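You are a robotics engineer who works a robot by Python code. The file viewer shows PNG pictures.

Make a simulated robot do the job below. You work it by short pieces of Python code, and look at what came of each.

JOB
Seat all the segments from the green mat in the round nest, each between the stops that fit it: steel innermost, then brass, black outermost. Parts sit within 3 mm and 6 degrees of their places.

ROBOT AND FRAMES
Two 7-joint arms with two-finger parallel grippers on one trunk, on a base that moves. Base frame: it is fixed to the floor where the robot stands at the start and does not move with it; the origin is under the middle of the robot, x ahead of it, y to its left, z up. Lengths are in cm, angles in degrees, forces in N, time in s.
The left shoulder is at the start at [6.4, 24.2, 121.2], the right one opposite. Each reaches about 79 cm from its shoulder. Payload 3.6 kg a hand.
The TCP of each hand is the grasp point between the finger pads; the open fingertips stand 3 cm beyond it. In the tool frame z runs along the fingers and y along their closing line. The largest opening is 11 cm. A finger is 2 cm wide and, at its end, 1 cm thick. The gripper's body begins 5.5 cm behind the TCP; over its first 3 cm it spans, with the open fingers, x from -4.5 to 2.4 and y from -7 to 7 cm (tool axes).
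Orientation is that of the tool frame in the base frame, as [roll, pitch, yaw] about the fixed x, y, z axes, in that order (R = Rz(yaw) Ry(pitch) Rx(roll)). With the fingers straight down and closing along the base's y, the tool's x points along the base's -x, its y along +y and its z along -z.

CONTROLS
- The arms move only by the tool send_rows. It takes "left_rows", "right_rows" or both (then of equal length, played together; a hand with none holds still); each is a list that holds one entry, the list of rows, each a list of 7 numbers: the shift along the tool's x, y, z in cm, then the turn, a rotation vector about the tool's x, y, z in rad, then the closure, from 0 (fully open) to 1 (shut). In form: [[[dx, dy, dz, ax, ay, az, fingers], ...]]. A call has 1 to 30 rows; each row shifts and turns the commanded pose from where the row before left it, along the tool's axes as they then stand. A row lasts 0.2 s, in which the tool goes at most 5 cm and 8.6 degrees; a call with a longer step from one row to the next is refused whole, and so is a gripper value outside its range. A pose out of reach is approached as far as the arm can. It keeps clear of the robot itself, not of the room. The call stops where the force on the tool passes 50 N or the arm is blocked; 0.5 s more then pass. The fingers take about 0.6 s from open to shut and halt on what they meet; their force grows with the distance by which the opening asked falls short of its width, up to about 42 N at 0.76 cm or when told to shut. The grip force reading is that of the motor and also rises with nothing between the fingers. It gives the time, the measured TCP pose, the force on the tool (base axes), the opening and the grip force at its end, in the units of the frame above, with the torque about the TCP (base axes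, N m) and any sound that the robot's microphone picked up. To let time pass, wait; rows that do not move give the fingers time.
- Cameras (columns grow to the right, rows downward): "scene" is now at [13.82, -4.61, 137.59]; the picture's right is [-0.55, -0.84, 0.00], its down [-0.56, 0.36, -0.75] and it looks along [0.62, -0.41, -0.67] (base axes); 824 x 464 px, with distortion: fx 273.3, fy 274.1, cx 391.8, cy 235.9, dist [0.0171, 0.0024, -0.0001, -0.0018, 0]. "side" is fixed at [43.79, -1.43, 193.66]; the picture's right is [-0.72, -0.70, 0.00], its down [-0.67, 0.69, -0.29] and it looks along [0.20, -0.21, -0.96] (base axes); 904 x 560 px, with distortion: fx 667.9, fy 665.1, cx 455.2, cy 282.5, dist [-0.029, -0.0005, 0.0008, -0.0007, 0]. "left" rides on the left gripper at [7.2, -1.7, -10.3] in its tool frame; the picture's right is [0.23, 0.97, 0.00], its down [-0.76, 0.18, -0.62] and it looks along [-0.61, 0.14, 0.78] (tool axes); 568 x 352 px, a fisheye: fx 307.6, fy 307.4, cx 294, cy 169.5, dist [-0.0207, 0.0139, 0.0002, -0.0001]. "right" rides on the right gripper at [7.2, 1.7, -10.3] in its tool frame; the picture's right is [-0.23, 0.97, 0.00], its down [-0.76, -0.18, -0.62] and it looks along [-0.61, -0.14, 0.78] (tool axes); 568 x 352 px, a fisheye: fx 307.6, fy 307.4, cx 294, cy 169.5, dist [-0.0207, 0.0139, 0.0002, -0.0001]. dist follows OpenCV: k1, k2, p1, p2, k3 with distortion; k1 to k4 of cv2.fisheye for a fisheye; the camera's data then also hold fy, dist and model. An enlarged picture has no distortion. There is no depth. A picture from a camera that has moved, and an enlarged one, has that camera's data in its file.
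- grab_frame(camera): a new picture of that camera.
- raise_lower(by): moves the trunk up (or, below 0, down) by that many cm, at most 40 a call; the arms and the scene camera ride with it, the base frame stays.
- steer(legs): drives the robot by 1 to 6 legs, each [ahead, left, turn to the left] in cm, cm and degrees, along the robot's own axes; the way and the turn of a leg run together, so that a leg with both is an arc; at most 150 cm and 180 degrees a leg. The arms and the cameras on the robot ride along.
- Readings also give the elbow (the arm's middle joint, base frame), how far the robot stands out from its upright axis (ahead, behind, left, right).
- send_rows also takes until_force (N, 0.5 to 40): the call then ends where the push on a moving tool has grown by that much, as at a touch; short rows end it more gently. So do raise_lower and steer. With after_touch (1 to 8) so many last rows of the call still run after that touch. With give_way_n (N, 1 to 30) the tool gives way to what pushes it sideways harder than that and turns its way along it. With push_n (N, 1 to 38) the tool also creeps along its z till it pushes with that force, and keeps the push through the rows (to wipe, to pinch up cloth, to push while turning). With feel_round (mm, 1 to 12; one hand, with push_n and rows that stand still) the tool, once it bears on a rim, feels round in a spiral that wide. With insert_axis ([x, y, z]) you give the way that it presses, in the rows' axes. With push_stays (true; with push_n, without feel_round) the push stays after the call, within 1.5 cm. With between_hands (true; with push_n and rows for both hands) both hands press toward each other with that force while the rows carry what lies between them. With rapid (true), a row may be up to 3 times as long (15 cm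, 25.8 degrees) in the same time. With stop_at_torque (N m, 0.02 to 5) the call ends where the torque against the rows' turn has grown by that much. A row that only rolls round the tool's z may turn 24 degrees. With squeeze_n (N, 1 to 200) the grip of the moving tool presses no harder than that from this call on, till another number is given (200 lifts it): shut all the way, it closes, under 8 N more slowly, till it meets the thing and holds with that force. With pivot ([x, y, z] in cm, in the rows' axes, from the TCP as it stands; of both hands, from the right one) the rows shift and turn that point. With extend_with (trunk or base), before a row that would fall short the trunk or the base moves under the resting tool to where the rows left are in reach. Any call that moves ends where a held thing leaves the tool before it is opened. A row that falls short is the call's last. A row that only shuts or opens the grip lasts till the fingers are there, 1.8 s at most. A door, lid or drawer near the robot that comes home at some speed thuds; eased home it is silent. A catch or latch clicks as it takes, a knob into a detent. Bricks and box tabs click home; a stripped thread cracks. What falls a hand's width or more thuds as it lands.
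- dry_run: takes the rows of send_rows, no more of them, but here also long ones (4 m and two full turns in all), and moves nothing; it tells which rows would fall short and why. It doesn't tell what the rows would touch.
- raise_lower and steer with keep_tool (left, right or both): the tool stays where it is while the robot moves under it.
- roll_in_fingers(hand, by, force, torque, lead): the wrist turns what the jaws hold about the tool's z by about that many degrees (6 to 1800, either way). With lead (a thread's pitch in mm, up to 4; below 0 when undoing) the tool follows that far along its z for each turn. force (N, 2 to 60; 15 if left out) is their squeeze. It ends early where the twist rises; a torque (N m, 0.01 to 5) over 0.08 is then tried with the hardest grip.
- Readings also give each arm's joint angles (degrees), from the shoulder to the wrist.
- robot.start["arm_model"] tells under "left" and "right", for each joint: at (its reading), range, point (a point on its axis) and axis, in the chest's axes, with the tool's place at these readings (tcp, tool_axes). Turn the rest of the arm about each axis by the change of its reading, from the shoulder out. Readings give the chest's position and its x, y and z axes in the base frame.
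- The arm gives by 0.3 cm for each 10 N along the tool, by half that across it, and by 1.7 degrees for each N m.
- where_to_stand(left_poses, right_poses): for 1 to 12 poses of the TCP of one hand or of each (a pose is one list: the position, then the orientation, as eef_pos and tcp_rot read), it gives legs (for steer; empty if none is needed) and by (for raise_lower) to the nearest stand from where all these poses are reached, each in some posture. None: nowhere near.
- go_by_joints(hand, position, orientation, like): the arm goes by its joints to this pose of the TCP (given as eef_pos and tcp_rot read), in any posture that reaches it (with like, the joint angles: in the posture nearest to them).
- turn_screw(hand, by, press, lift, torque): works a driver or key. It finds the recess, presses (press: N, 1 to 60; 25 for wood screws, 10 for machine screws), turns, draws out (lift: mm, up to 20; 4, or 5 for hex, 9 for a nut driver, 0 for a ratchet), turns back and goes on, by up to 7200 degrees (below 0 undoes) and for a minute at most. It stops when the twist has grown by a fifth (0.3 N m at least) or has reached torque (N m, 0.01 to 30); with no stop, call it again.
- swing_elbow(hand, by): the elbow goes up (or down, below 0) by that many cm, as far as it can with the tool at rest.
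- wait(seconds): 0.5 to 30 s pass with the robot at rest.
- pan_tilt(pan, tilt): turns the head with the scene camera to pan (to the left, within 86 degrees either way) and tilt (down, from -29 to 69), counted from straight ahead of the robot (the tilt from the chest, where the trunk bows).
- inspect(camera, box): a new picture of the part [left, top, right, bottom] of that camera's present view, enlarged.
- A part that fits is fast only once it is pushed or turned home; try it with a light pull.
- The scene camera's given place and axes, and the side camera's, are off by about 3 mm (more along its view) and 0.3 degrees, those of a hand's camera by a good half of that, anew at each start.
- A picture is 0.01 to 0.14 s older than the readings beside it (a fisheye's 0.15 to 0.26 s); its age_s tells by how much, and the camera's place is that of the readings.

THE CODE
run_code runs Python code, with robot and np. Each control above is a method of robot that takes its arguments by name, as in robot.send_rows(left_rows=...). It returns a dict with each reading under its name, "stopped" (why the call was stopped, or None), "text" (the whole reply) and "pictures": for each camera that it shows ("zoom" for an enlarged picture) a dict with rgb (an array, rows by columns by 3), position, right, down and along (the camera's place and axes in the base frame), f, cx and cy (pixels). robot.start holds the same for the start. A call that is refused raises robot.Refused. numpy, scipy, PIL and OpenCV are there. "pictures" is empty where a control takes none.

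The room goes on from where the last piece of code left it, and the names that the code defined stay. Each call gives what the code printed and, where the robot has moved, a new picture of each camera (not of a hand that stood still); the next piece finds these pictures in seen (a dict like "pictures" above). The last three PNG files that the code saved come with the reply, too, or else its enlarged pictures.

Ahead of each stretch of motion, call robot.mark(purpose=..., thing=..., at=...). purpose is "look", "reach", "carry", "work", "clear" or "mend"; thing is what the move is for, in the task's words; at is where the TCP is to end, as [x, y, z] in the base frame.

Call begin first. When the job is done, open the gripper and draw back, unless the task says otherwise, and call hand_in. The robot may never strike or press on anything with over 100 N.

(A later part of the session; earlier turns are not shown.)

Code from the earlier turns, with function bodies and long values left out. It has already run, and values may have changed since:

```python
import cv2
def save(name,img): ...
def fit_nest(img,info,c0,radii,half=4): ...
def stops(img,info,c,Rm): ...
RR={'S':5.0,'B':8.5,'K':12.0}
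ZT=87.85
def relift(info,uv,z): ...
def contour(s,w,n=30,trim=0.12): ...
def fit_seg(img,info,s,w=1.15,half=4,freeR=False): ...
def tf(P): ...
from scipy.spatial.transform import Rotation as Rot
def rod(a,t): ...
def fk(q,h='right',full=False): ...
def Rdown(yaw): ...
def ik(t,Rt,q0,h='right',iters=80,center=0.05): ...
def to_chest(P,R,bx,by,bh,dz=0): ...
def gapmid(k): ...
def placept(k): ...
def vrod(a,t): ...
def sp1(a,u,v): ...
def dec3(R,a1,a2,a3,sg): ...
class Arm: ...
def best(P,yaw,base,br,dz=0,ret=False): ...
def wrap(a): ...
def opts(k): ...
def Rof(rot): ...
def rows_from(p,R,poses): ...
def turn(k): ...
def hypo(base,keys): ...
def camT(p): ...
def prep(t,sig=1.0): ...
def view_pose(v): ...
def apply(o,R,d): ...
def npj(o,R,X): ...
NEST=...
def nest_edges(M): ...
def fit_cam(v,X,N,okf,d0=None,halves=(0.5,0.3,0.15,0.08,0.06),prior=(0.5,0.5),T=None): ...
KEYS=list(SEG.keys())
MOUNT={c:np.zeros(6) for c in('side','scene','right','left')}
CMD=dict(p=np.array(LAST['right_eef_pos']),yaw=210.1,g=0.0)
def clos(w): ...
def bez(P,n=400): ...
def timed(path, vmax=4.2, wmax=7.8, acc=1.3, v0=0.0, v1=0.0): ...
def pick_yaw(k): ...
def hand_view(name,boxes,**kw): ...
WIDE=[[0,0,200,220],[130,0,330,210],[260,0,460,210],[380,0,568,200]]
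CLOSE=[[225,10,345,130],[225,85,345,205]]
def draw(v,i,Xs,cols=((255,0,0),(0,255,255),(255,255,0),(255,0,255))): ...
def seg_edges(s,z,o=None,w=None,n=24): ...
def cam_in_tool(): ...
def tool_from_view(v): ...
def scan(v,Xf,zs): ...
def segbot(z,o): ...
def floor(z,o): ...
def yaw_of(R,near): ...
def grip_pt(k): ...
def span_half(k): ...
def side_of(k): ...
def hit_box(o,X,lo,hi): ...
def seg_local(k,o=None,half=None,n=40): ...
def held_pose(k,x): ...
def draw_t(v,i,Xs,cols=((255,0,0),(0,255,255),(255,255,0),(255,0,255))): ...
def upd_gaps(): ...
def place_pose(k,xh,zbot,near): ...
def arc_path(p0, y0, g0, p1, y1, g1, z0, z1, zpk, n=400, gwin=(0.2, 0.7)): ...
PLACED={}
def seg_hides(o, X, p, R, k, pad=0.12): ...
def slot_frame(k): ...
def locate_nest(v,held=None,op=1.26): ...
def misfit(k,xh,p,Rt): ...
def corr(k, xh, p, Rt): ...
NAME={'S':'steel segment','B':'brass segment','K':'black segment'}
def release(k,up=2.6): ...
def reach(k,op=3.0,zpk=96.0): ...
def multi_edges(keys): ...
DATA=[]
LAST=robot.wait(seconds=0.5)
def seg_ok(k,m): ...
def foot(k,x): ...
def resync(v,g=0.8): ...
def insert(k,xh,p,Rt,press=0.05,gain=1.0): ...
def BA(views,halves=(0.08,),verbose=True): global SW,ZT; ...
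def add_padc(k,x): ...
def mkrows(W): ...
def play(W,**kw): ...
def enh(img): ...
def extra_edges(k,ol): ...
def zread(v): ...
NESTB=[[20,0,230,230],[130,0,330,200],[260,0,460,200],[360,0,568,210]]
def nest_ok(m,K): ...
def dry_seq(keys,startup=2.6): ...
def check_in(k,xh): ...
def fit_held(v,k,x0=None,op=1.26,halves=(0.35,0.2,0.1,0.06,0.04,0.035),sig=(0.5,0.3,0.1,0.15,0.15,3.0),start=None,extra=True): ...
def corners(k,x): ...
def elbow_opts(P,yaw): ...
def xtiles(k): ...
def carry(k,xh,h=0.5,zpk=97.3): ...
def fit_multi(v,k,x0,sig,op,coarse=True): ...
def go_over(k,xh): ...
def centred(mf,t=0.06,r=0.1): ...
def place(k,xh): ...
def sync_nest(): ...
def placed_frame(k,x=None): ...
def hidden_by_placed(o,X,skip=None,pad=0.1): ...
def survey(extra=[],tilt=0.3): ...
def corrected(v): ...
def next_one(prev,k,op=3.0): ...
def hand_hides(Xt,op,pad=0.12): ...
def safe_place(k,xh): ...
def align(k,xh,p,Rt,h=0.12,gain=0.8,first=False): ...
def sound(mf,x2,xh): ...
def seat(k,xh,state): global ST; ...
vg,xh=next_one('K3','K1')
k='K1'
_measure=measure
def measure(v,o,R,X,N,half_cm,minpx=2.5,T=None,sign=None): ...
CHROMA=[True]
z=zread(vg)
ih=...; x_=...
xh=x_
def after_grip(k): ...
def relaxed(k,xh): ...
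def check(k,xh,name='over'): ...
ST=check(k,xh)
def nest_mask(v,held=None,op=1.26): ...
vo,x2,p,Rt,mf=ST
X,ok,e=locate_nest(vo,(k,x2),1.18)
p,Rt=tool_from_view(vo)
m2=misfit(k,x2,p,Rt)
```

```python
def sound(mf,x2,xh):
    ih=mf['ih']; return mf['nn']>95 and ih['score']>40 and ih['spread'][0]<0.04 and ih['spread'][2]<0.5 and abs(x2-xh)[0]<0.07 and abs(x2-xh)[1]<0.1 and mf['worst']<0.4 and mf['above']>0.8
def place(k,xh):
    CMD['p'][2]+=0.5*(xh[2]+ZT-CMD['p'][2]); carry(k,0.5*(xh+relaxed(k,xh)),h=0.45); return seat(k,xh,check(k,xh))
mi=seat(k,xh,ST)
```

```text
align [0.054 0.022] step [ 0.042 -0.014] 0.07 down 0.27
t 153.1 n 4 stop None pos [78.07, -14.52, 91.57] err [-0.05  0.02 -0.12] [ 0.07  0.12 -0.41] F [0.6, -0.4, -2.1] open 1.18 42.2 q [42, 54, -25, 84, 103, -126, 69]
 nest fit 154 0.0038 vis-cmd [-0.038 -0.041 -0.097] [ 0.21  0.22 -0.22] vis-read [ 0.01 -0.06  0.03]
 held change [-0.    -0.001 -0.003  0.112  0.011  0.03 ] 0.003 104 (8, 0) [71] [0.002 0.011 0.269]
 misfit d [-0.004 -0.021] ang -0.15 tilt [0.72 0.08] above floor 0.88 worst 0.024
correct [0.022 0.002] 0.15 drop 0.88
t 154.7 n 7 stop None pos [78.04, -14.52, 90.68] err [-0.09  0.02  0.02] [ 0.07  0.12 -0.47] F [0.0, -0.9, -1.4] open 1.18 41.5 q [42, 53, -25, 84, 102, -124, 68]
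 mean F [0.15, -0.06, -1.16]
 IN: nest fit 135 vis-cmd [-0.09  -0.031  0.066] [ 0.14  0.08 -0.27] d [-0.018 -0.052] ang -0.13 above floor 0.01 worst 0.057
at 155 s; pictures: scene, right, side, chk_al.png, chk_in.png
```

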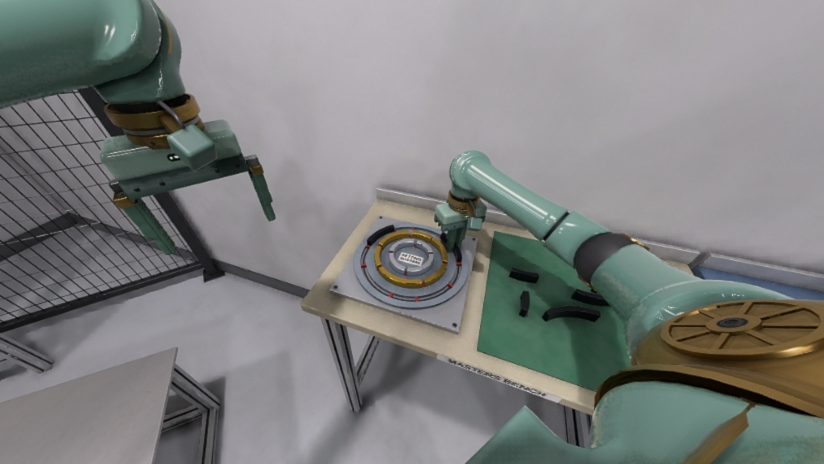

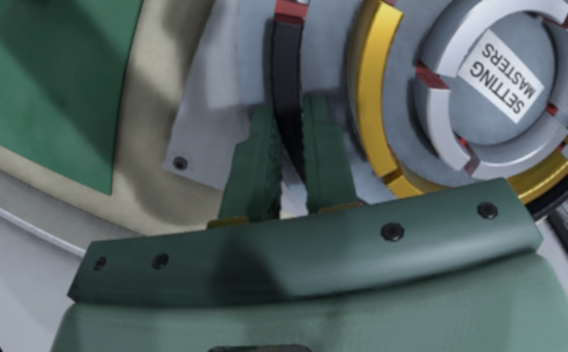

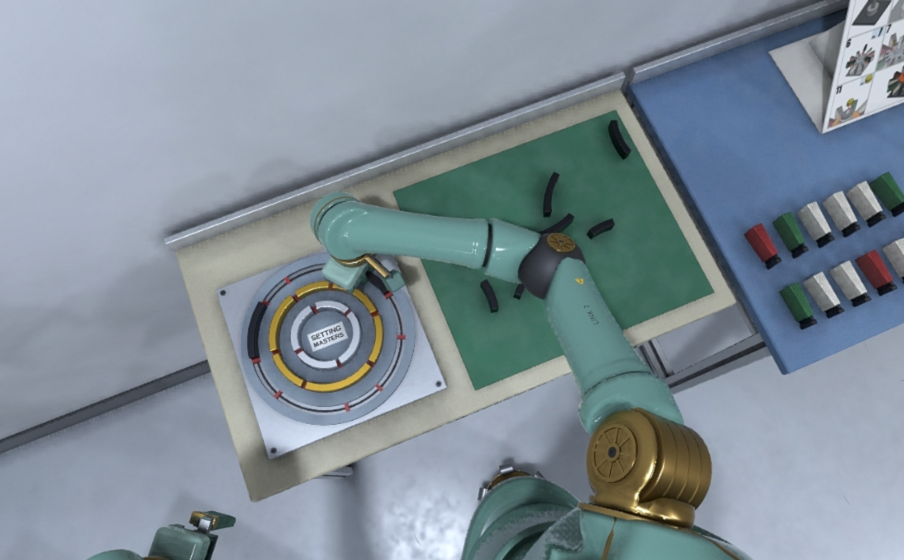

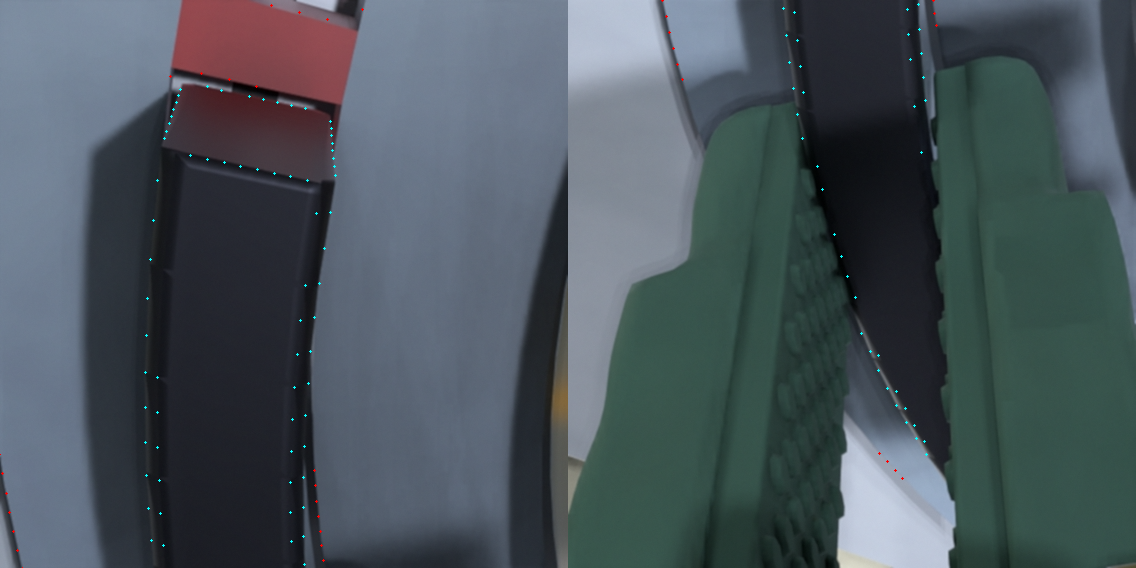

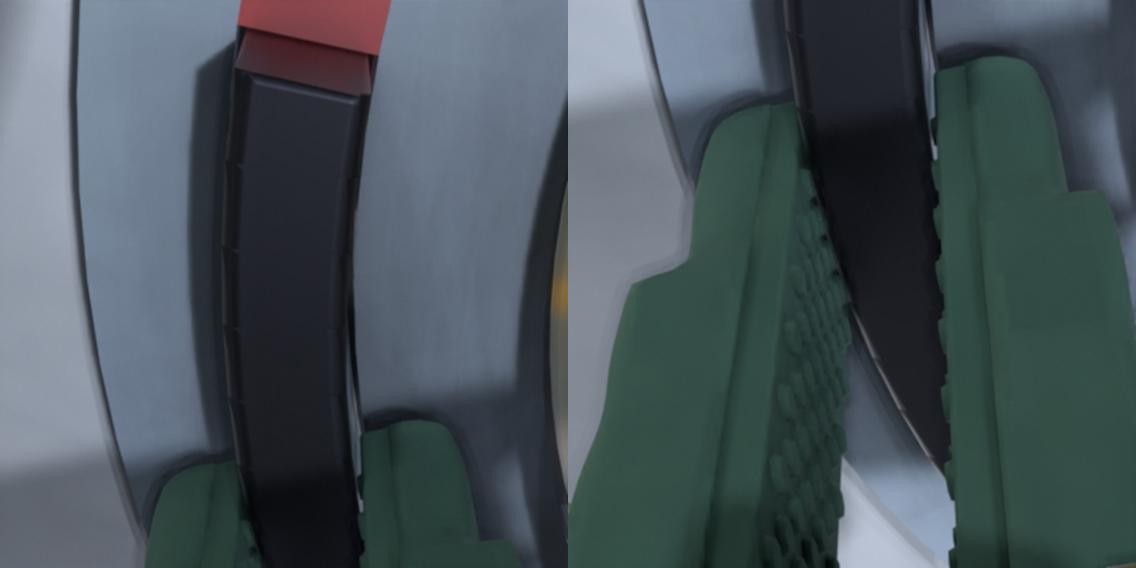

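```python
print(dry_seq(['K2','K9'])[:150])
vg,xh=next_one('K1','K2'); k='K2'; print(LAST['right_elbow'])
```

```text
every row is in reach
t 156.2 n 4 stop None pos [78.22, -14.56, 93.16] err [ 0.09 -0.02 -0.1 ] [-0.03  0.1  -0.47] F [0.2, -0.2, 0.0] open 2.31 0.1 q [44, 55, -27, 85, 106, -128, 71]
t 159.5 n 14 stop None pos [68.26, -29.51, 89.68] err [-0.04  0.06  0.09] [ 0.17  0.15 -0.06] F [-0.7, 0.0, 0.4] open 1.17 42.2 q [-12, 58, 24, 104, 104, -123, 4]
 held K2 side 1.0 [ 0.004  0.042  1.579  0.687  0.079 -0.138] z prior 1.71 1.73 err 0.0034 106 (5, 0) 80 [0.049 0.002 0.268]
[42.0, -41.53, 105.75]
at 160 s; pictures: scene, right, side, held.png
```

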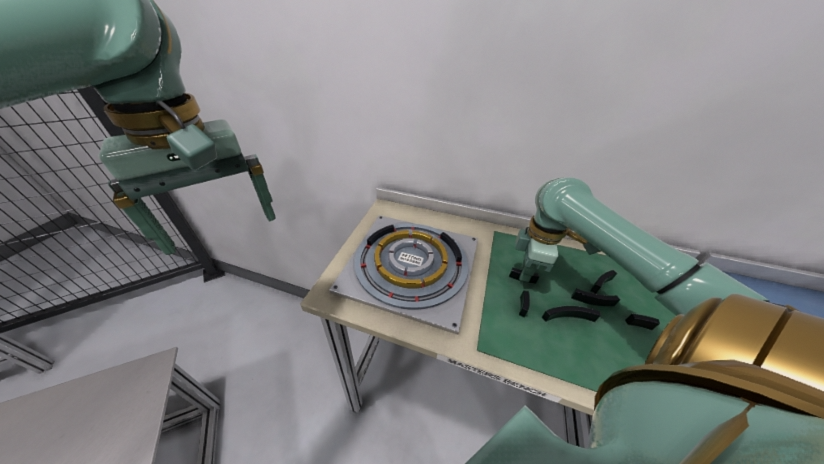

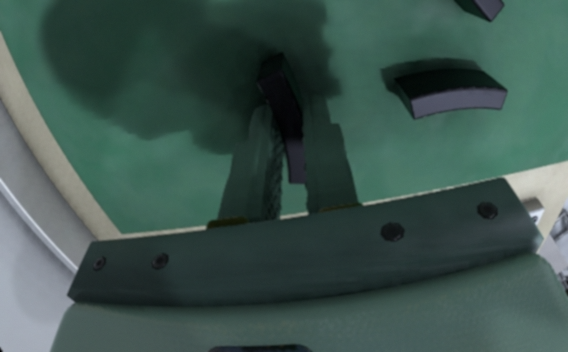

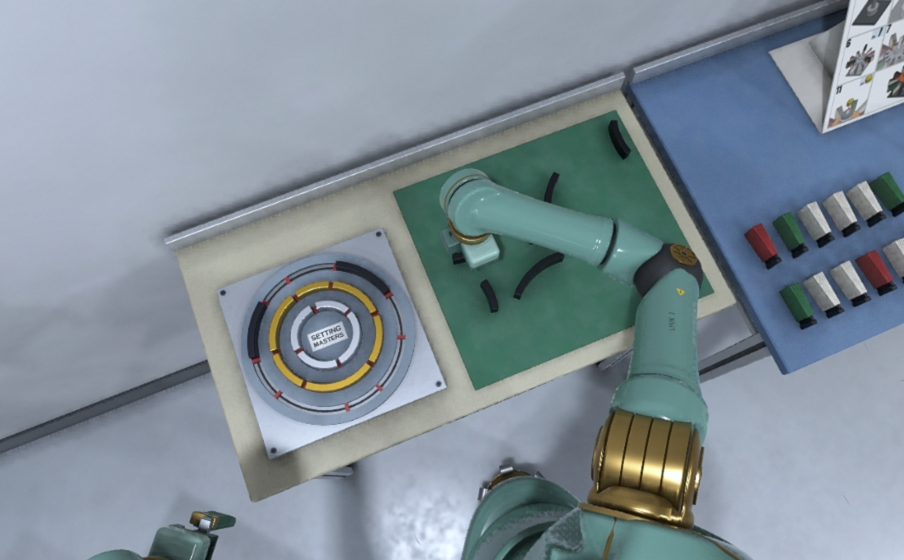

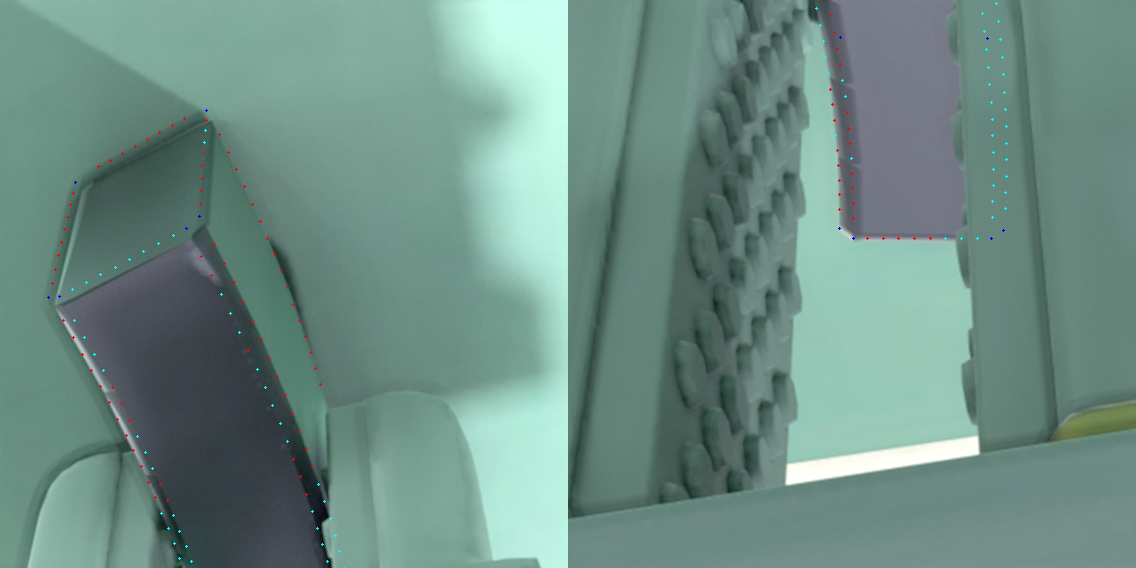

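```python
def gam(v):
    if 'gv' not in v or len(v['gv']['tiles'])!=len(v['tiles']):
        v['gv']=dict(tiles=[dict(t,g=cv2.GaussianBlur(t['rgb'].astype(np.float32),(0,0),1.0)) for t in v['tiles']])
        for t in v['gv']['tiles']: t['g']=np.sqrt(t['g']+4)*14-20
    return v['gv']
def fit_multi(v,k,x0,sig,op,coarse=True):
    if k[0]=='K': v=gam(v)
    def sc(x,ih):
        idx=np.where(ih['ok'])[0]; w=np.where((idx>=80)&(idx<96),3.0,1.0)
        return (w*np.exp(-0.5*(ih['res']/0.008)**2)).sum()-1.5*(((x-x0)/np.array(sig))**2).sum()
    x0=np.array(x0,float); C=[]; sg=side_of(k)
    if coarse:
        for dx in np.arange(-0.36,0.37,0.08):
            s=x0.copy(); s[0]=dx; s[5]=-sg*np.degrees((dx+0.06)/RR[k[0]])
            for hs in((0.14,0.1,0.06,0.04,0.035),(0.05,0.04,0.035)):
                x1,i1=fit_held(v,k,x0=x0,sig=sig,op=op,start=s,halves=hs); C.append((sc(x1,i1),x1,i1))
    else:
        for hs in((0.12,0.06,0.04,0.035),(0.045,0.04,0.035)):
            x1,i1=fit_held(v,k,x0=x0,sig=sig,op=op,halves=hs); C.append((sc(x1,i1),x1,i1))
    x=max(C,key=lambda c:c[0])[1]
    for dx,dy,dyaw in[(0,0,1),(0,0,-1),(0,0.04,0),(0,-0.04,0),(0,0.035,-0.9),(0,-0.035,0.9),(0.06,0,-sg*0.7),(-0.06,0,sg*0.7)]:
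        s=x.copy(); s[0]+=dx; s[1]+=dy; s[5]+=dyaw*(5/RR[k[0]])**0.5
        x1,i1=fit_held(v,k,x0=x0,sig=sig,op=op,start=s,halves=(0.04,0.035,0.03)); C.append((sc(x1,i1),x1,i1))
    C.sort(key=lambda c:-c[0]); good=[c for c in C if c[0]>0.93*C[0][0]]
    spread=np.ptp([c[1] for c in good],axis=0)
    C[0][2]['spread']=spread[[0,1,5]].round(3); C[0][2]['score']=round(C[0][0]); return C[0][1],C[0][2]
vg,xh=after_grip(k)
```

```text
held K2 side 1.0 [-0.115  0.023  1.712  0.457  0.103  0.105] z prior 1.71 1.73 err 0.0033 109 (5, 8) 106 [0.003 0.001 0.009]
at 160 s; pictures: held.png
```

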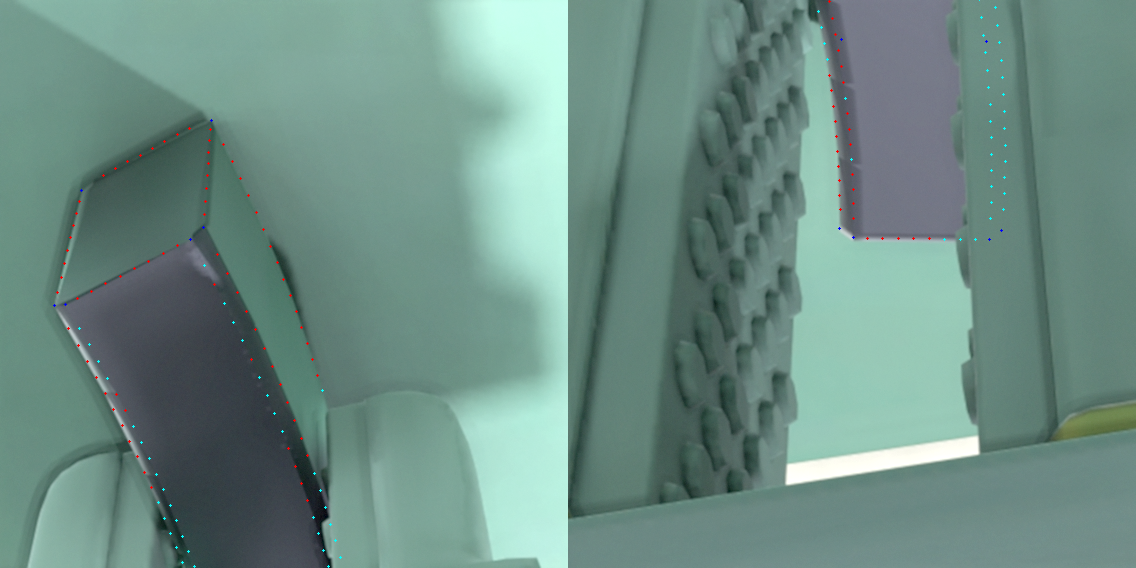

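```python
mi=safe_place(k,xh)
```

```text
t 163.7 n 20 stop None pos [76.92, 8.83, 91.9] err [-0.02  0.05 -0.01] [ 0.06 -0.21  0.  ] F [0.3, -0.2, -1.7] open 1.16 42.1 q [66, 26, -48, 66, 96, -124, 110]
 nest fit 291 0.0049 vis-cmd [0.009 0.048 0.005] [ 0.09 -0.31  0.16] vis-read [0.03 0.   0.02]
 held change [-0.023 -0.012  0.005 -0.095  0.149  0.366] 0.0046 125 (5, 8) [108, 106] [0.007 0.003 0.05 ]
 misfit d [ 0.039 -0.034] ang -0.21 tilt [0.22 0.03] above floor 1.25 worst 0.044
align [-0.041 -0.033] step [-0.036 -0.012] 0.21 down 0.33
t 164.6 n 4 stop None pos [76.93, 8.77, 91.59] err [ 0.03 -0.    0.01] [ 0.05 -0.31 -0.18] F [0.1, -0.6, -1.5] open 1.16 42.2 q [65, 26, -48, 66, 96, -124, 109]
 nest fit 274 0.004 vis-cmd [ 0.073 -0.008 -0.01 ] [ 0.08 -0.29 -0.04] vis-read [ 0.05 -0.01 -0.02]
 held change [-0.004  0.002  0.002  0.039  0.072 -0.012] 0.0041 128 (5, 8) [113] [0.002 0.002 0.012]
 misfit d [-0.023 -0.072] ang -0.22 tilt [ 0.27 -0.05] above floor 0.90 worst 0.077
align [-0.067  0.035] step [-0.047  0.025] 0.22 down 0.0
t 165.5 n 4 stop None pos [76.97, 8.9, 91.53] err [ 0.11  0.1  -0.05] [ 0.06 -0.21 -0.36] F [-0.2, -0.3, -1.3] open 1.16 41.5 q [65, 26, -48, 66, 96, -124, 109]
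 nest fit 284 0.0043 vis-cmd [ 0.039  0.019 -0.04 ] [ 0.1  -0.26 -0.19] vis-read [-0.08 -0.08  0.01]
 held change [ 0.006  0.001 -0.006 -0.025  0.017 -0.014] 0.0041 127 (5, 8) [110] [0.001 0.003 0.069]
 misfit d [0.018 0.025] ang -0.17 tilt [ 0.23 -0.1 ] above floor 0.88 worst 0.033
correct [ 0.022 -0.023] 0.17 drop 0.88
t 167.1 n 7 stop None pos [76.78, 8.76, 90.74] err [-0.08 -0.03  0.19] [ 0.1  -0.02  0.07] F [-1.4, -1.2, 2.0] open 1.16 42.1 q [65, 25, -48, 64, 94, -122, 107]
 mean F [-1.47, -0.58, 2.26]
 IN: nest fit 228 vis-cmd [-0.011  0.09   0.07 ] [ 0.13 -0.1   0.31] d [0.072 0.09 ] ang 0.40 above floor -0.04 worst 0.107
[58.72, -13.7, 107.09]
at 167 s; pictures: scene, right, side, chk_over.png, chk_al.png, chk_in.png
```

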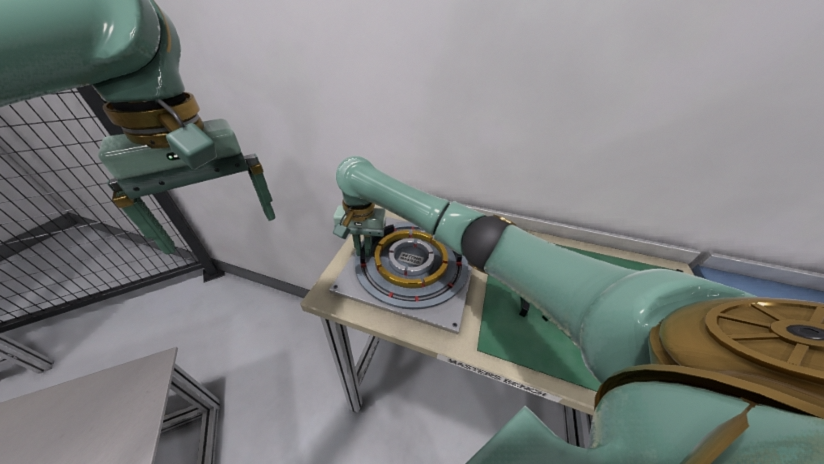

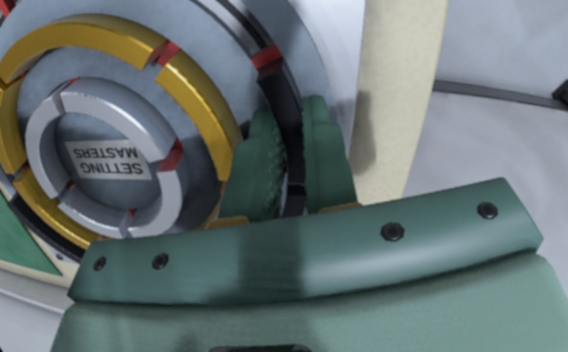

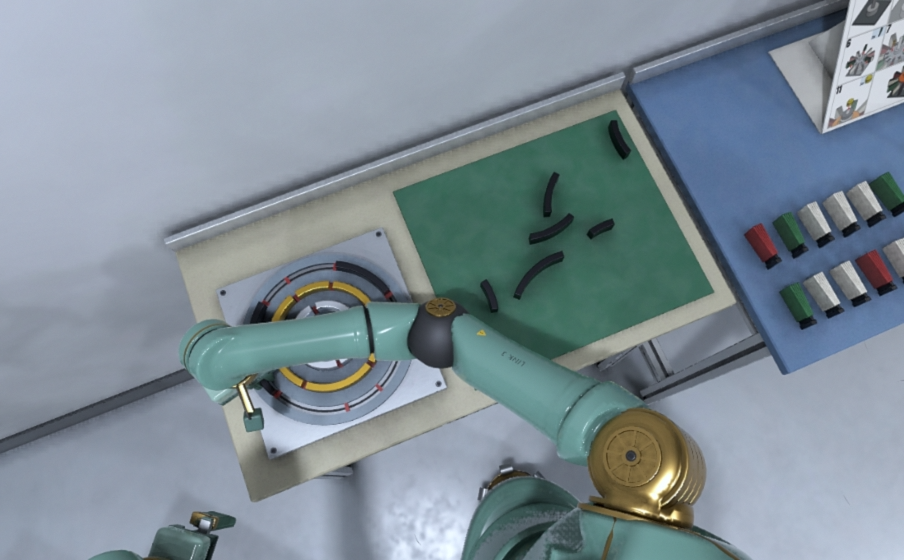

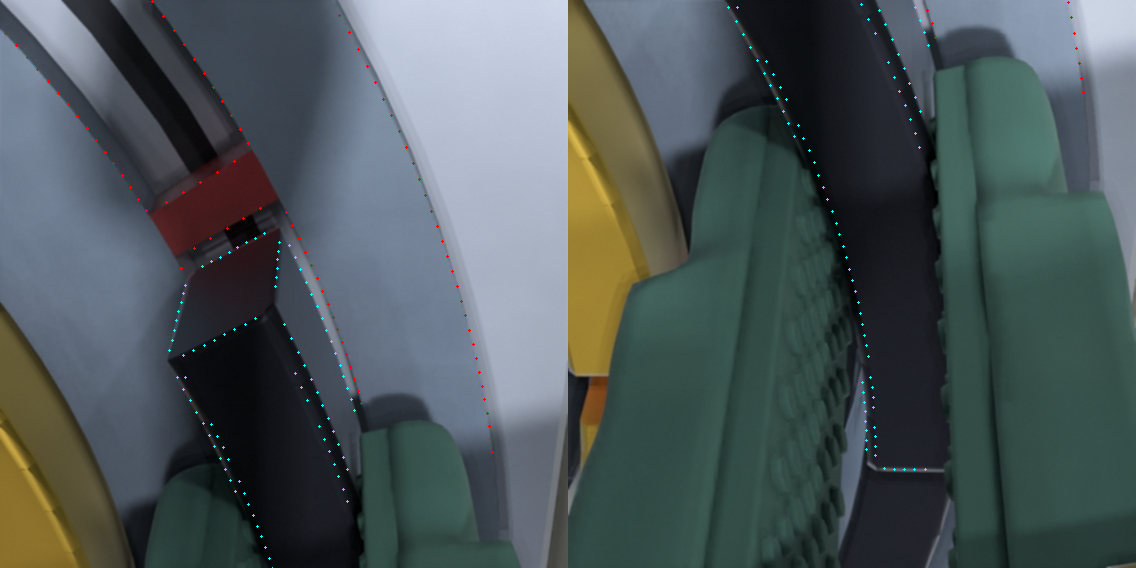

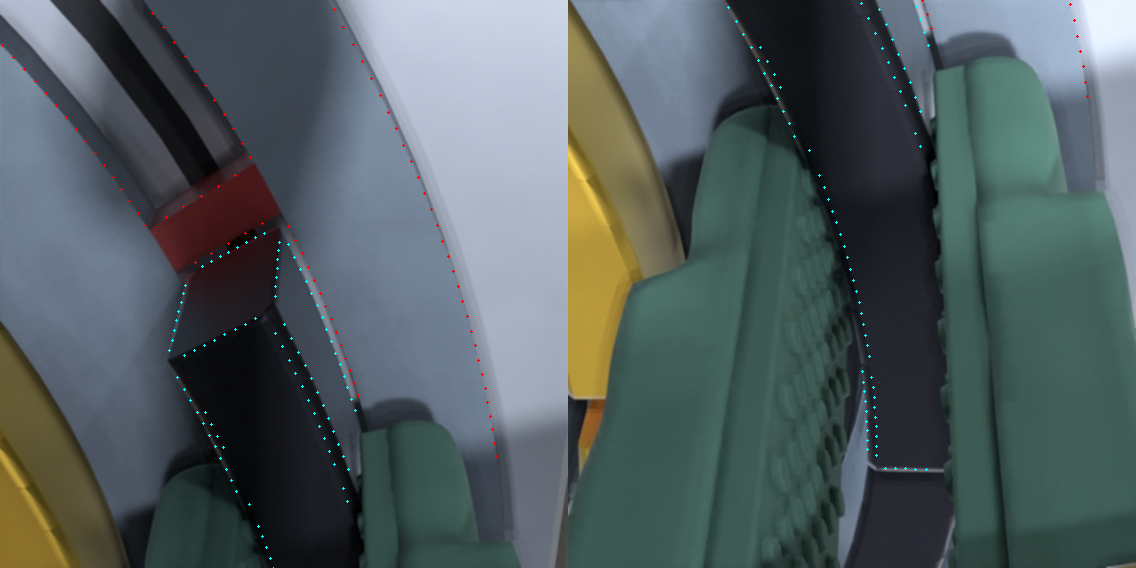

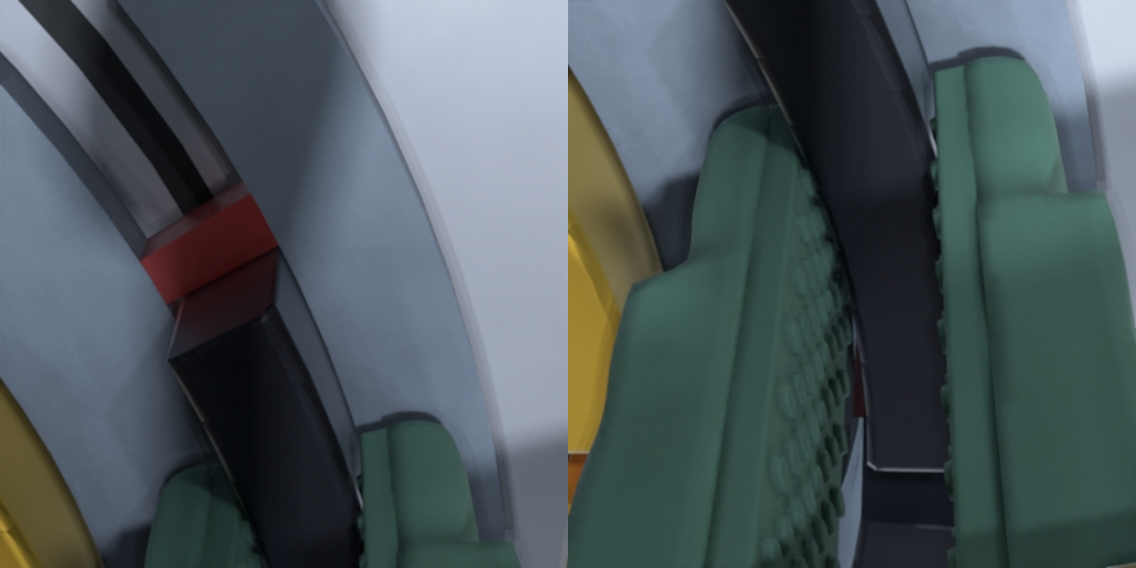

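```python
def carry(k,xh,h=0.5,zpk=97.3):
    global LAST
    tgt,y=place_pose(k,xh,NEST['z']+h,CMD['yaw']+turn(k)); path=arc_path(CMD['p'],CMD['yaw'],1,tgt+[0,0,0.9],y,1,92.3,94.0,zpk)
    W=timed(path,acc=1.0,v1=0.5); tail=(0.45,0.15,0,0,0)
    if len(W)>25: W=timed(path,acc=1.3,v1=0.6,wmax=8.4,vmax=4.5); tail=tail[:max(3,min(5,30-len(W)))]
    W=np.r_[W,[[*tgt[:2],tgt[2]+d,y,1] for d in tail]]
    robot.mark(purpose='carry',thing=NAME[k[0]],at=[*tgt[:2],tgt[2]-h-0.8])
    r=play(W)
    if len(tail)<5: LAST=robot.wait(seconds=0.5)
    return r
print(turn('K9'),dry_seq(['K9','K4'])[:150])
vg,xh=next_one('K2','K9'); k='K9'; print(LAST['right_elbow'])
```

```text
178.4896504926894 every row is in reach
t 168.5 n 4 stop None pos [77.01, 8.71, 92.97] err [ 0.15 -0.08 -0.18] [ 0.08 -0.12  0.07] F [-0.1, -0.7, -0.6] open 2.27 0.1 q [67, 26, -48, 67, 99, -127, 111]
t 174.2 n 25 stop None pos [64.41, -63.48, 89.66] err [0.09 0.31 0.07] [-0.22  0.22  0.11] F [0.4, 0.5, -0.5] open 1.2 42.0 q [65, 94, -117, 34, 165, -74, 3]
 held K9 side 1.0 [-0.195 -0.012  1.768 -0.421 -0.157  0.666] z prior 1.73 1.76 err 0.0042 114 (6, 8) 100 [0.021 0.019 0.376]
[46.27, -43.78, 119.48]
at 174 s; pictures: scene, right, side, held.png
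```

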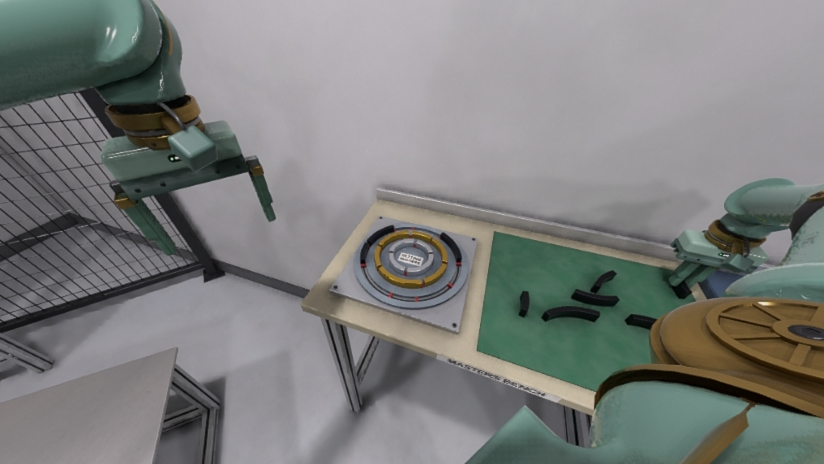

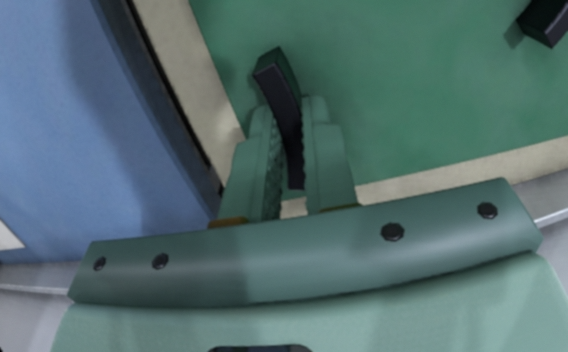

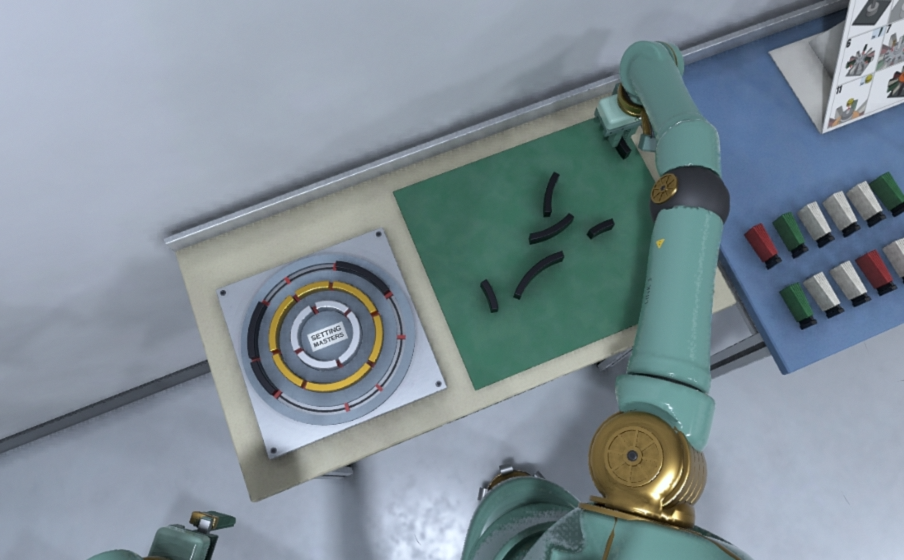

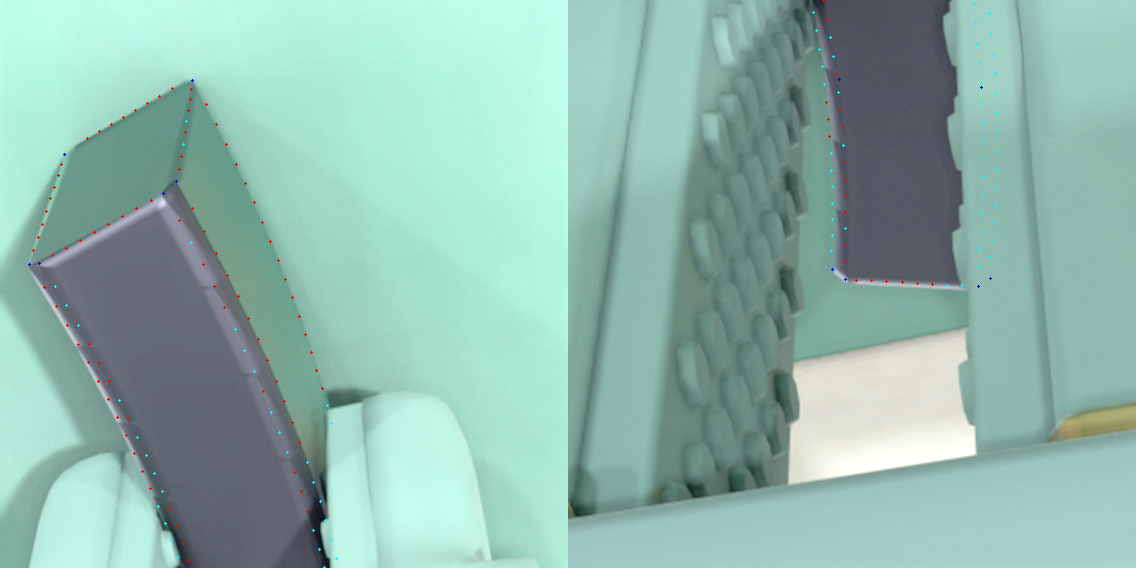

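```python
mi=safe_place(k,xh)
```

```text
t 180.3 n 30 stop None pos [69.53, -13.68, 92.09] err [0.07 0.04 0.12] [ 0.09  0.18 -0.14] F [0.5, 0.1, -1.4] open 1.2 42.2 q [68, 75, -76, 108, 108, -95, -62]
 nest fit 162 0.0055 vis-cmd [-0.065 -0.059  0.076] [ 0.04  0.11 -0.06] vis-read [-0.14 -0.1  -0.07]
 held change [0.09  0.056 0.014 0.823 0.05  0.064] 0.0048 129 (0, 8) [88, 92] [0.001 0.002 0.045]
 misfit d [0.11  0.047] ang -0.13 tilt [0.39 0.22] above floor 1.31 worst 0.126
NOT sound
[53.71, -37.5, 116.86]
at 181 s; pictures: scene, right, side, chk_over.png
```

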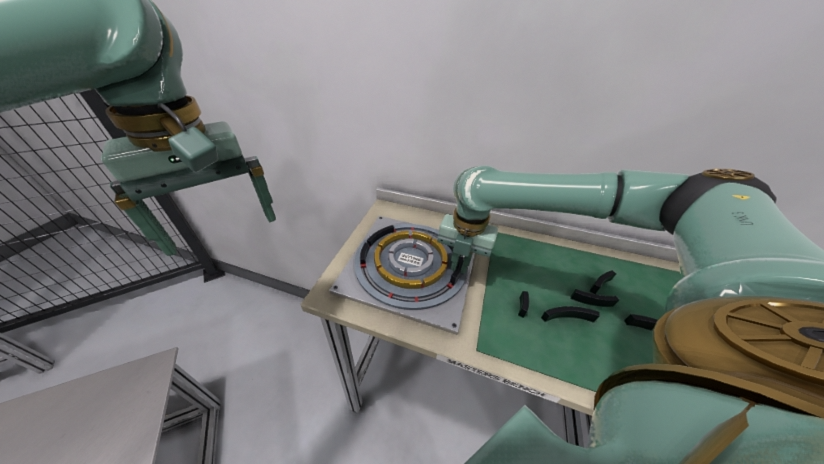

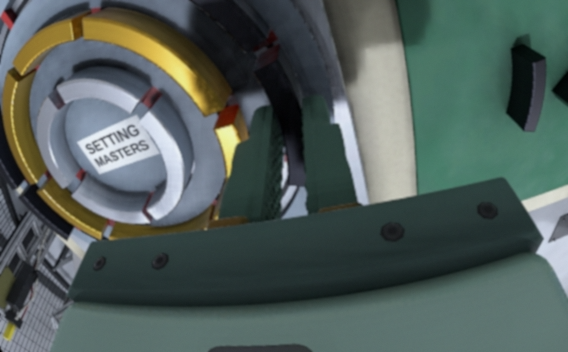

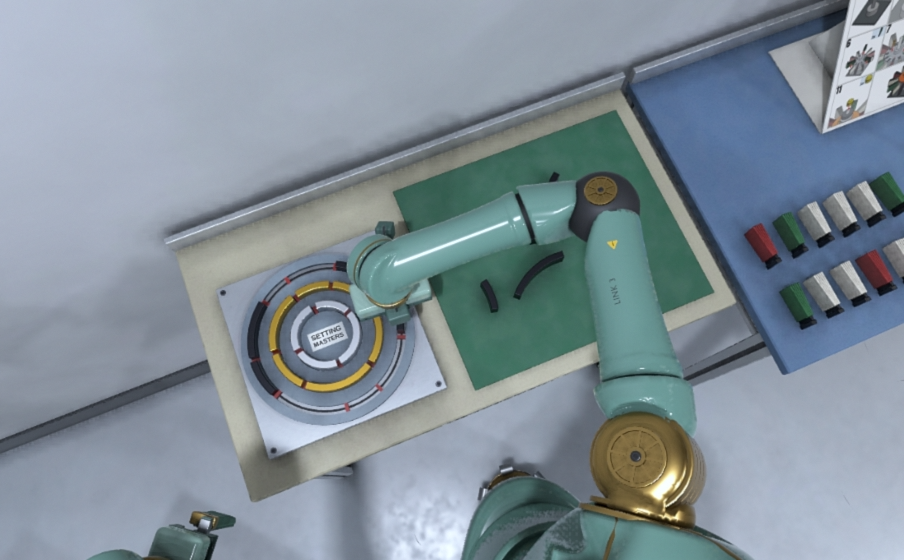

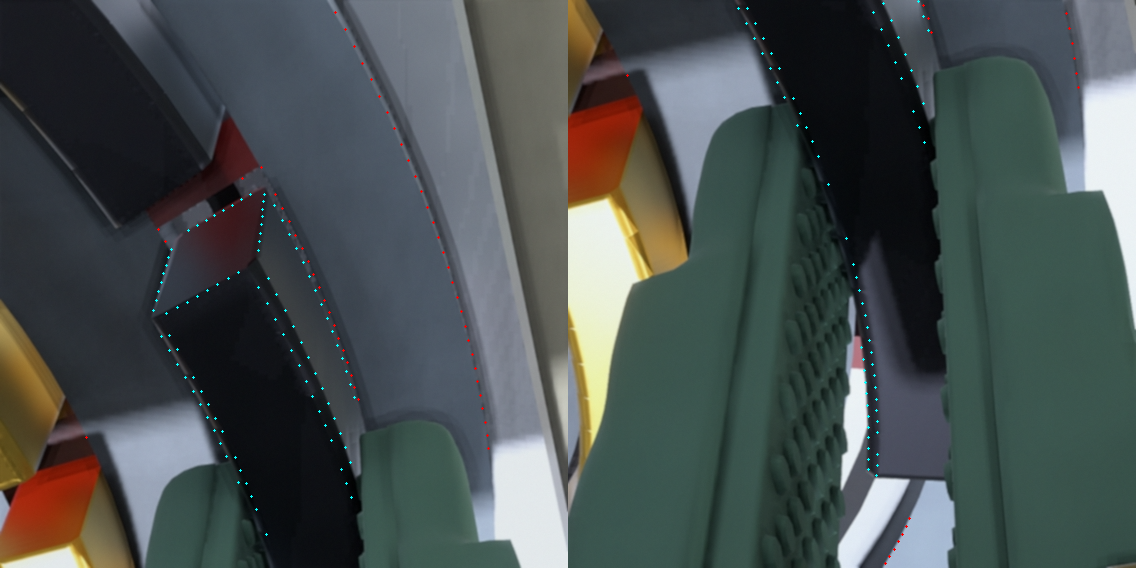

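```python
vo,x2,p,Rt,mf=ST
cols=((255,0,0),(0,0,255))
save('a',np.vstack([np.hstack([enh(draw_t(v,i,[corners(k,xh),corners(k,x2)],cols=cols)) for i in(6,7)]) for v in(vg,vo)]))
for z in (1.70,1.77,1.84):
    x_,ih=fit_multi(vo,k,[0,0.02,z,0,0,0],(0.4,0.1,0.03,0.7,0.3,3),1.2); print(x_.round(3),round(ih['err'],4),ih['n'],ih['nend'],ih['score'],ih['spread'],misfit(k,x_,p,Rt)['d'].round(3))
```

```text
[-0.094  0.047  1.741  0.406 -0.076  0.76 ] 0.0057 129 (0, 8) 87 [0.015 0.042 1.005] [0.113 0.06 ]
[-0.111  0.04   1.806  0.384 -0.007  0.742] 0.0041 128 (0, 8) 98 [0.002 0.003 0.053] [0.107 0.045]
[-0.125  0.033  1.852  0.314  0.065  0.741] 0.0035 128 (0, 8) 106 [0.001 0.002 0.056] [0.103 0.035]
at 181 s; pictures: a.png
```

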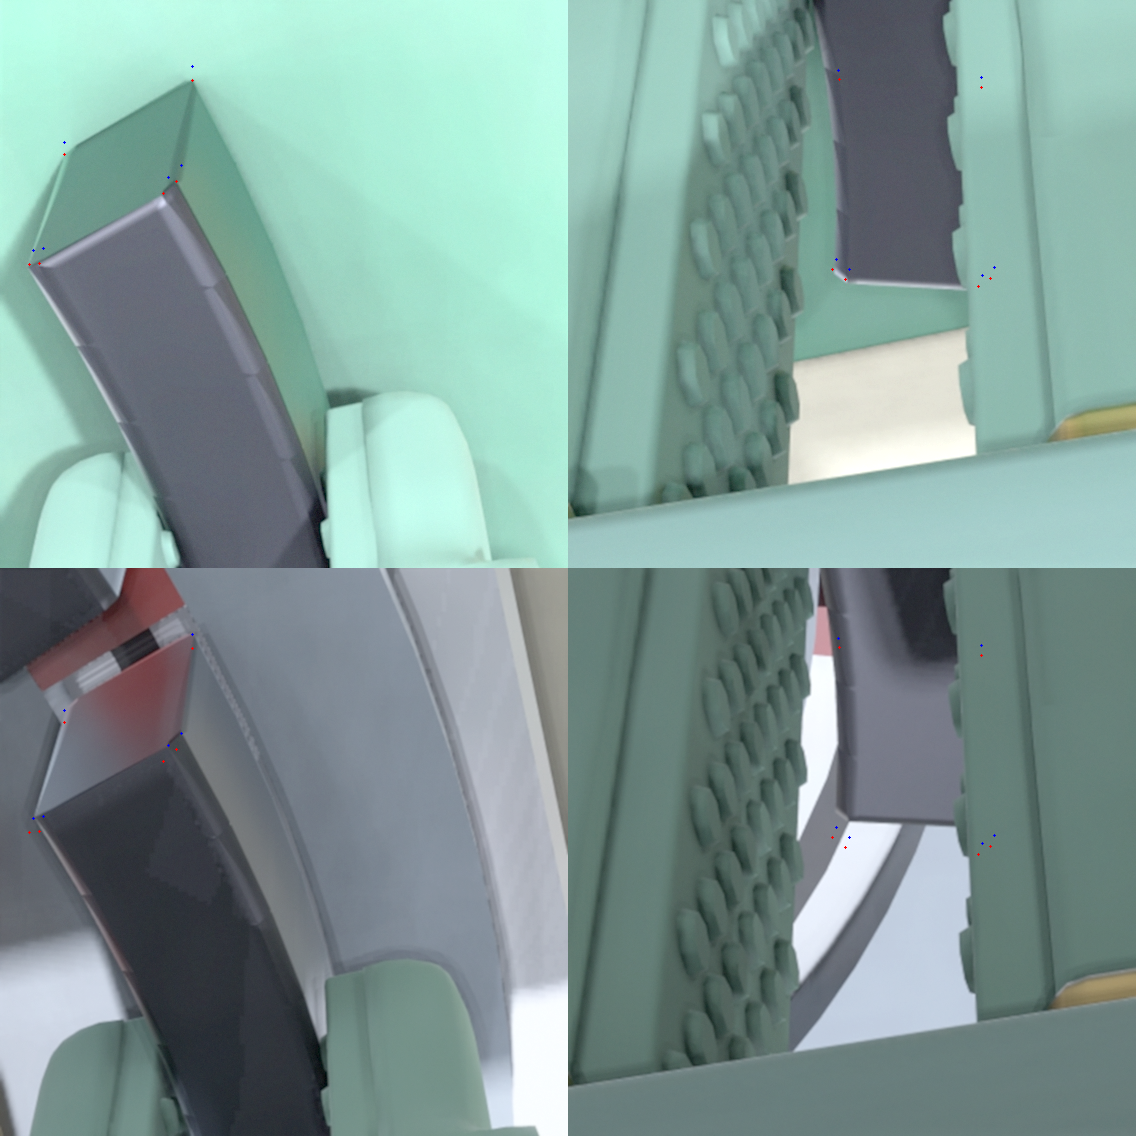

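```python
out=[]
for z in (1.85,1.95,2.05,2.15):
  for pit in (-1.5,0,1.5):
    s=x2.copy(); s[2]=z; s[0]=x2[0]-(z-1.78)*0.33; s[4]=pit
    x_,ih=fit_held(gam(vo),k,x0=[-0.17,0.02,1.95,0,0,0.7],sig=(0.3,0.1,0.3,0.7,2,3),op=1.2,start=s,halves=(0.12,0.08,0.05,0.04,0.035))
    idx=np.where(ih['ok'])[0]; w=np.where((idx>=80)&(idx<96),3.0,1.0); sc=(w*np.exp(-0.5*(ih['res']/0.008)**2)).sum(); out.append((sc,x_,ih))
out.sort(key=lambda c:-c[0])
for sc,x_,ih in out[:6]: m_=misfit(k,x_,p,Rt); print(round(sc),x_.round(3),round(ih['err'],4),ih['nend'],m_['d'].round(3),round(m_['zb']-NEST['z']+0.8,2))
x3,ih=out[0][1:]
save('a',np.hstack([enh(draw_t(vo,i,[ih['X'][ih['ok']],corners(k,x3)],cols=cols)) for i in(6,7)]))
print(LAST['text'])
```

```text
122 [-0.164  0.016  1.998  0.131  0.454  0.647] 0.0038 (6, 8) [0.095 0.013] 1.1
117 [-0.151  0.021  1.965 -0.353  0.644  0.621] 0.0035 (6, 8) [0.122 0.035] 1.13
116 [-0.142  0.023  1.945 -0.684  0.77   0.671] 0.0045 (6, 8) [0.138 0.049] 1.15
116 [-0.152  0.021  1.967 -0.324  0.637  0.628] 0.0037 (6, 8) [0.12  0.034] 1.13
115 [-0.143  0.022  1.945 -0.79   0.761  0.691] 0.0046 (6, 8) [0.143 0.048] 1.15
101 [-0.166  0.017  1.999 -0.825  0.384  0.852] 0.0063 (6, 8) [0.139 0.007] 1.1
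time: 180.8
left_eef_pos: [56.83, 25.32, 116.26]
left_tcp_rot: [179.9, -0.1, -150.2]
left_contact_force: [0.5, 0.0, -0.3]
left_mean force: [0.01, 0.02, 0.03]
left_torque: [-0.01, -0.01, -0.03]
left_opening: 11.03
left_finger_force: 0.2
left_joint angles: [113.6, 5.7, -88.0, 72.0, 146.7, -121.9, 109.7]
left_elbow: [32.51, 40.21, 130.52]
right_eef_pos: [69.54, -13.68, 92.11]
right_tcp_rot: [180.0, 0.2, -27.5]
right_contact_force: [-0.1, -0.4, -1.2]
right_mean force: [-0.09, -0.06, -1.96]
right_torque: [0.03, 0.03, 0.0]
right_opening: 1.2
right_finger_force: 42.2
right_joint angles: [68.2, 75.4, -75.5, 107.8, 107.8, -95.0, -61.5]
right_elbow: [53.71, -37.5, 116.86]
trunk travel left (down, up): [-32.7, 43.6]
robot x, y, heading: [13.56, 1.24, 30.1]
stands out: [55.4, 29.3, 30.7, 60.4]
chest position: [16.94, 3.25, 121.61]
chest axes: [[0.8605, 0.4945, -0.1226], [-0.4983, 0.867, 0.0003], [0.1064, 0.0608, 0.9925]]
head pan, tilt: [-33.2, 41.7]
at 181 s; pictures: a.png
```

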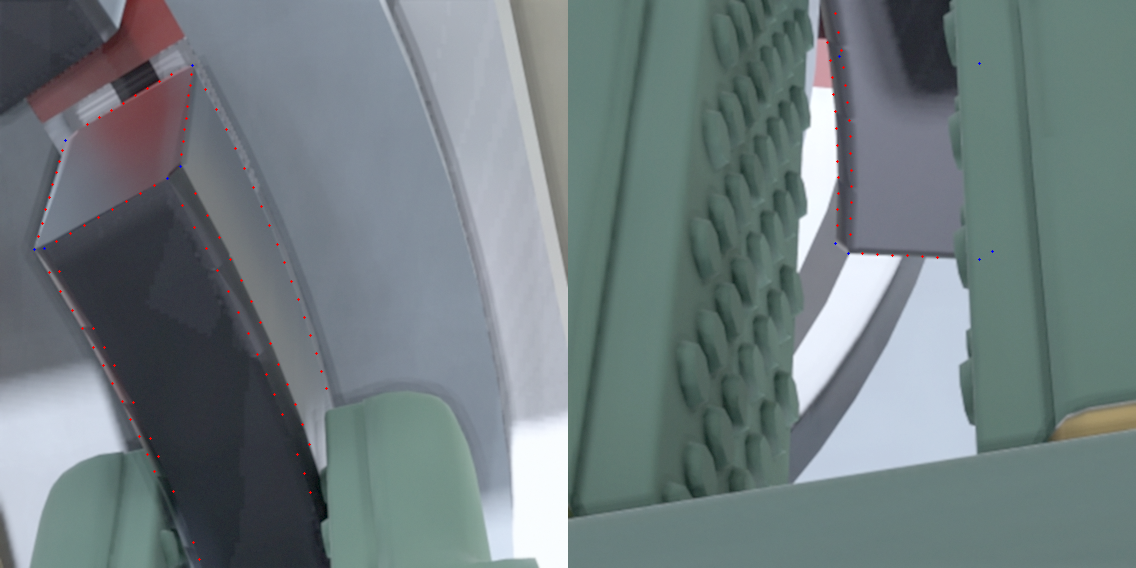

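```python
x3=0.5*(out[0][1]+out[1][1])
mf=misfit(k,x3,p,Rt); mf['above']=mf['zb']-NEST['z']+0.8; mf['nn']=162; ih['spread']=np.array([0.02,0.01,0.1]); ih['score']=120; mf['ih']=ih
mi=seat(k,x3,(vo,x3,p,Rt,mf))
```

```text
align [0.03  0.107] step [0.001 0.081] 0.03 down 0.19
t 181.7 n 4 stop None pos [69.39, -13.6, 91.77] err [-0.07  0.04 -0.  ] [ 0.09  0.18 -0.27] F [0.4, 1.1, -1.9] open 1.2 41.9 q [68, 75, -76, 108, 107, -95, -62]
 nest fit 134 0.0047 vis-cmd [-0.078 -0.04   0.003] [0.07 0.48 0.02] vis-read [-0.01 -0.08  0.01]
 held change [ 0.002 -0.001 -0.002  0.076  0.018  0.034] 0.0039 132 (6, 8) [119] [0.003 0.003 0.074]
 misfit d [ 0.035 -0.059] ang 0.05 tilt [-0.2  -0.11] above floor 0.85 worst 0.066
correct [0.068 0.003] -0.05 drop 0.85
t 183.3 n 7 stop None pos [69.35, -13.63, 90.97] err [-0.14  0.01  0.2 ] [ 0.18  0.13 -0.25] F [1.1, -0.1, 1.5] open 1.2 42.2 q [67, 75, -76, 107, 106, -93, -62]
 mean F [0.33, -0.24, 1.31]
 IN: nest fit 112 vis-cmd [-0.066 -0.012  0.141] [ 0.04 -0.17 -0.14] d [-0.031  0.009] ang -0.13 above floor -0.01 worst 0.041
at 183 s; pictures: scene, right, side, chk_al.png, chk_in.png
```

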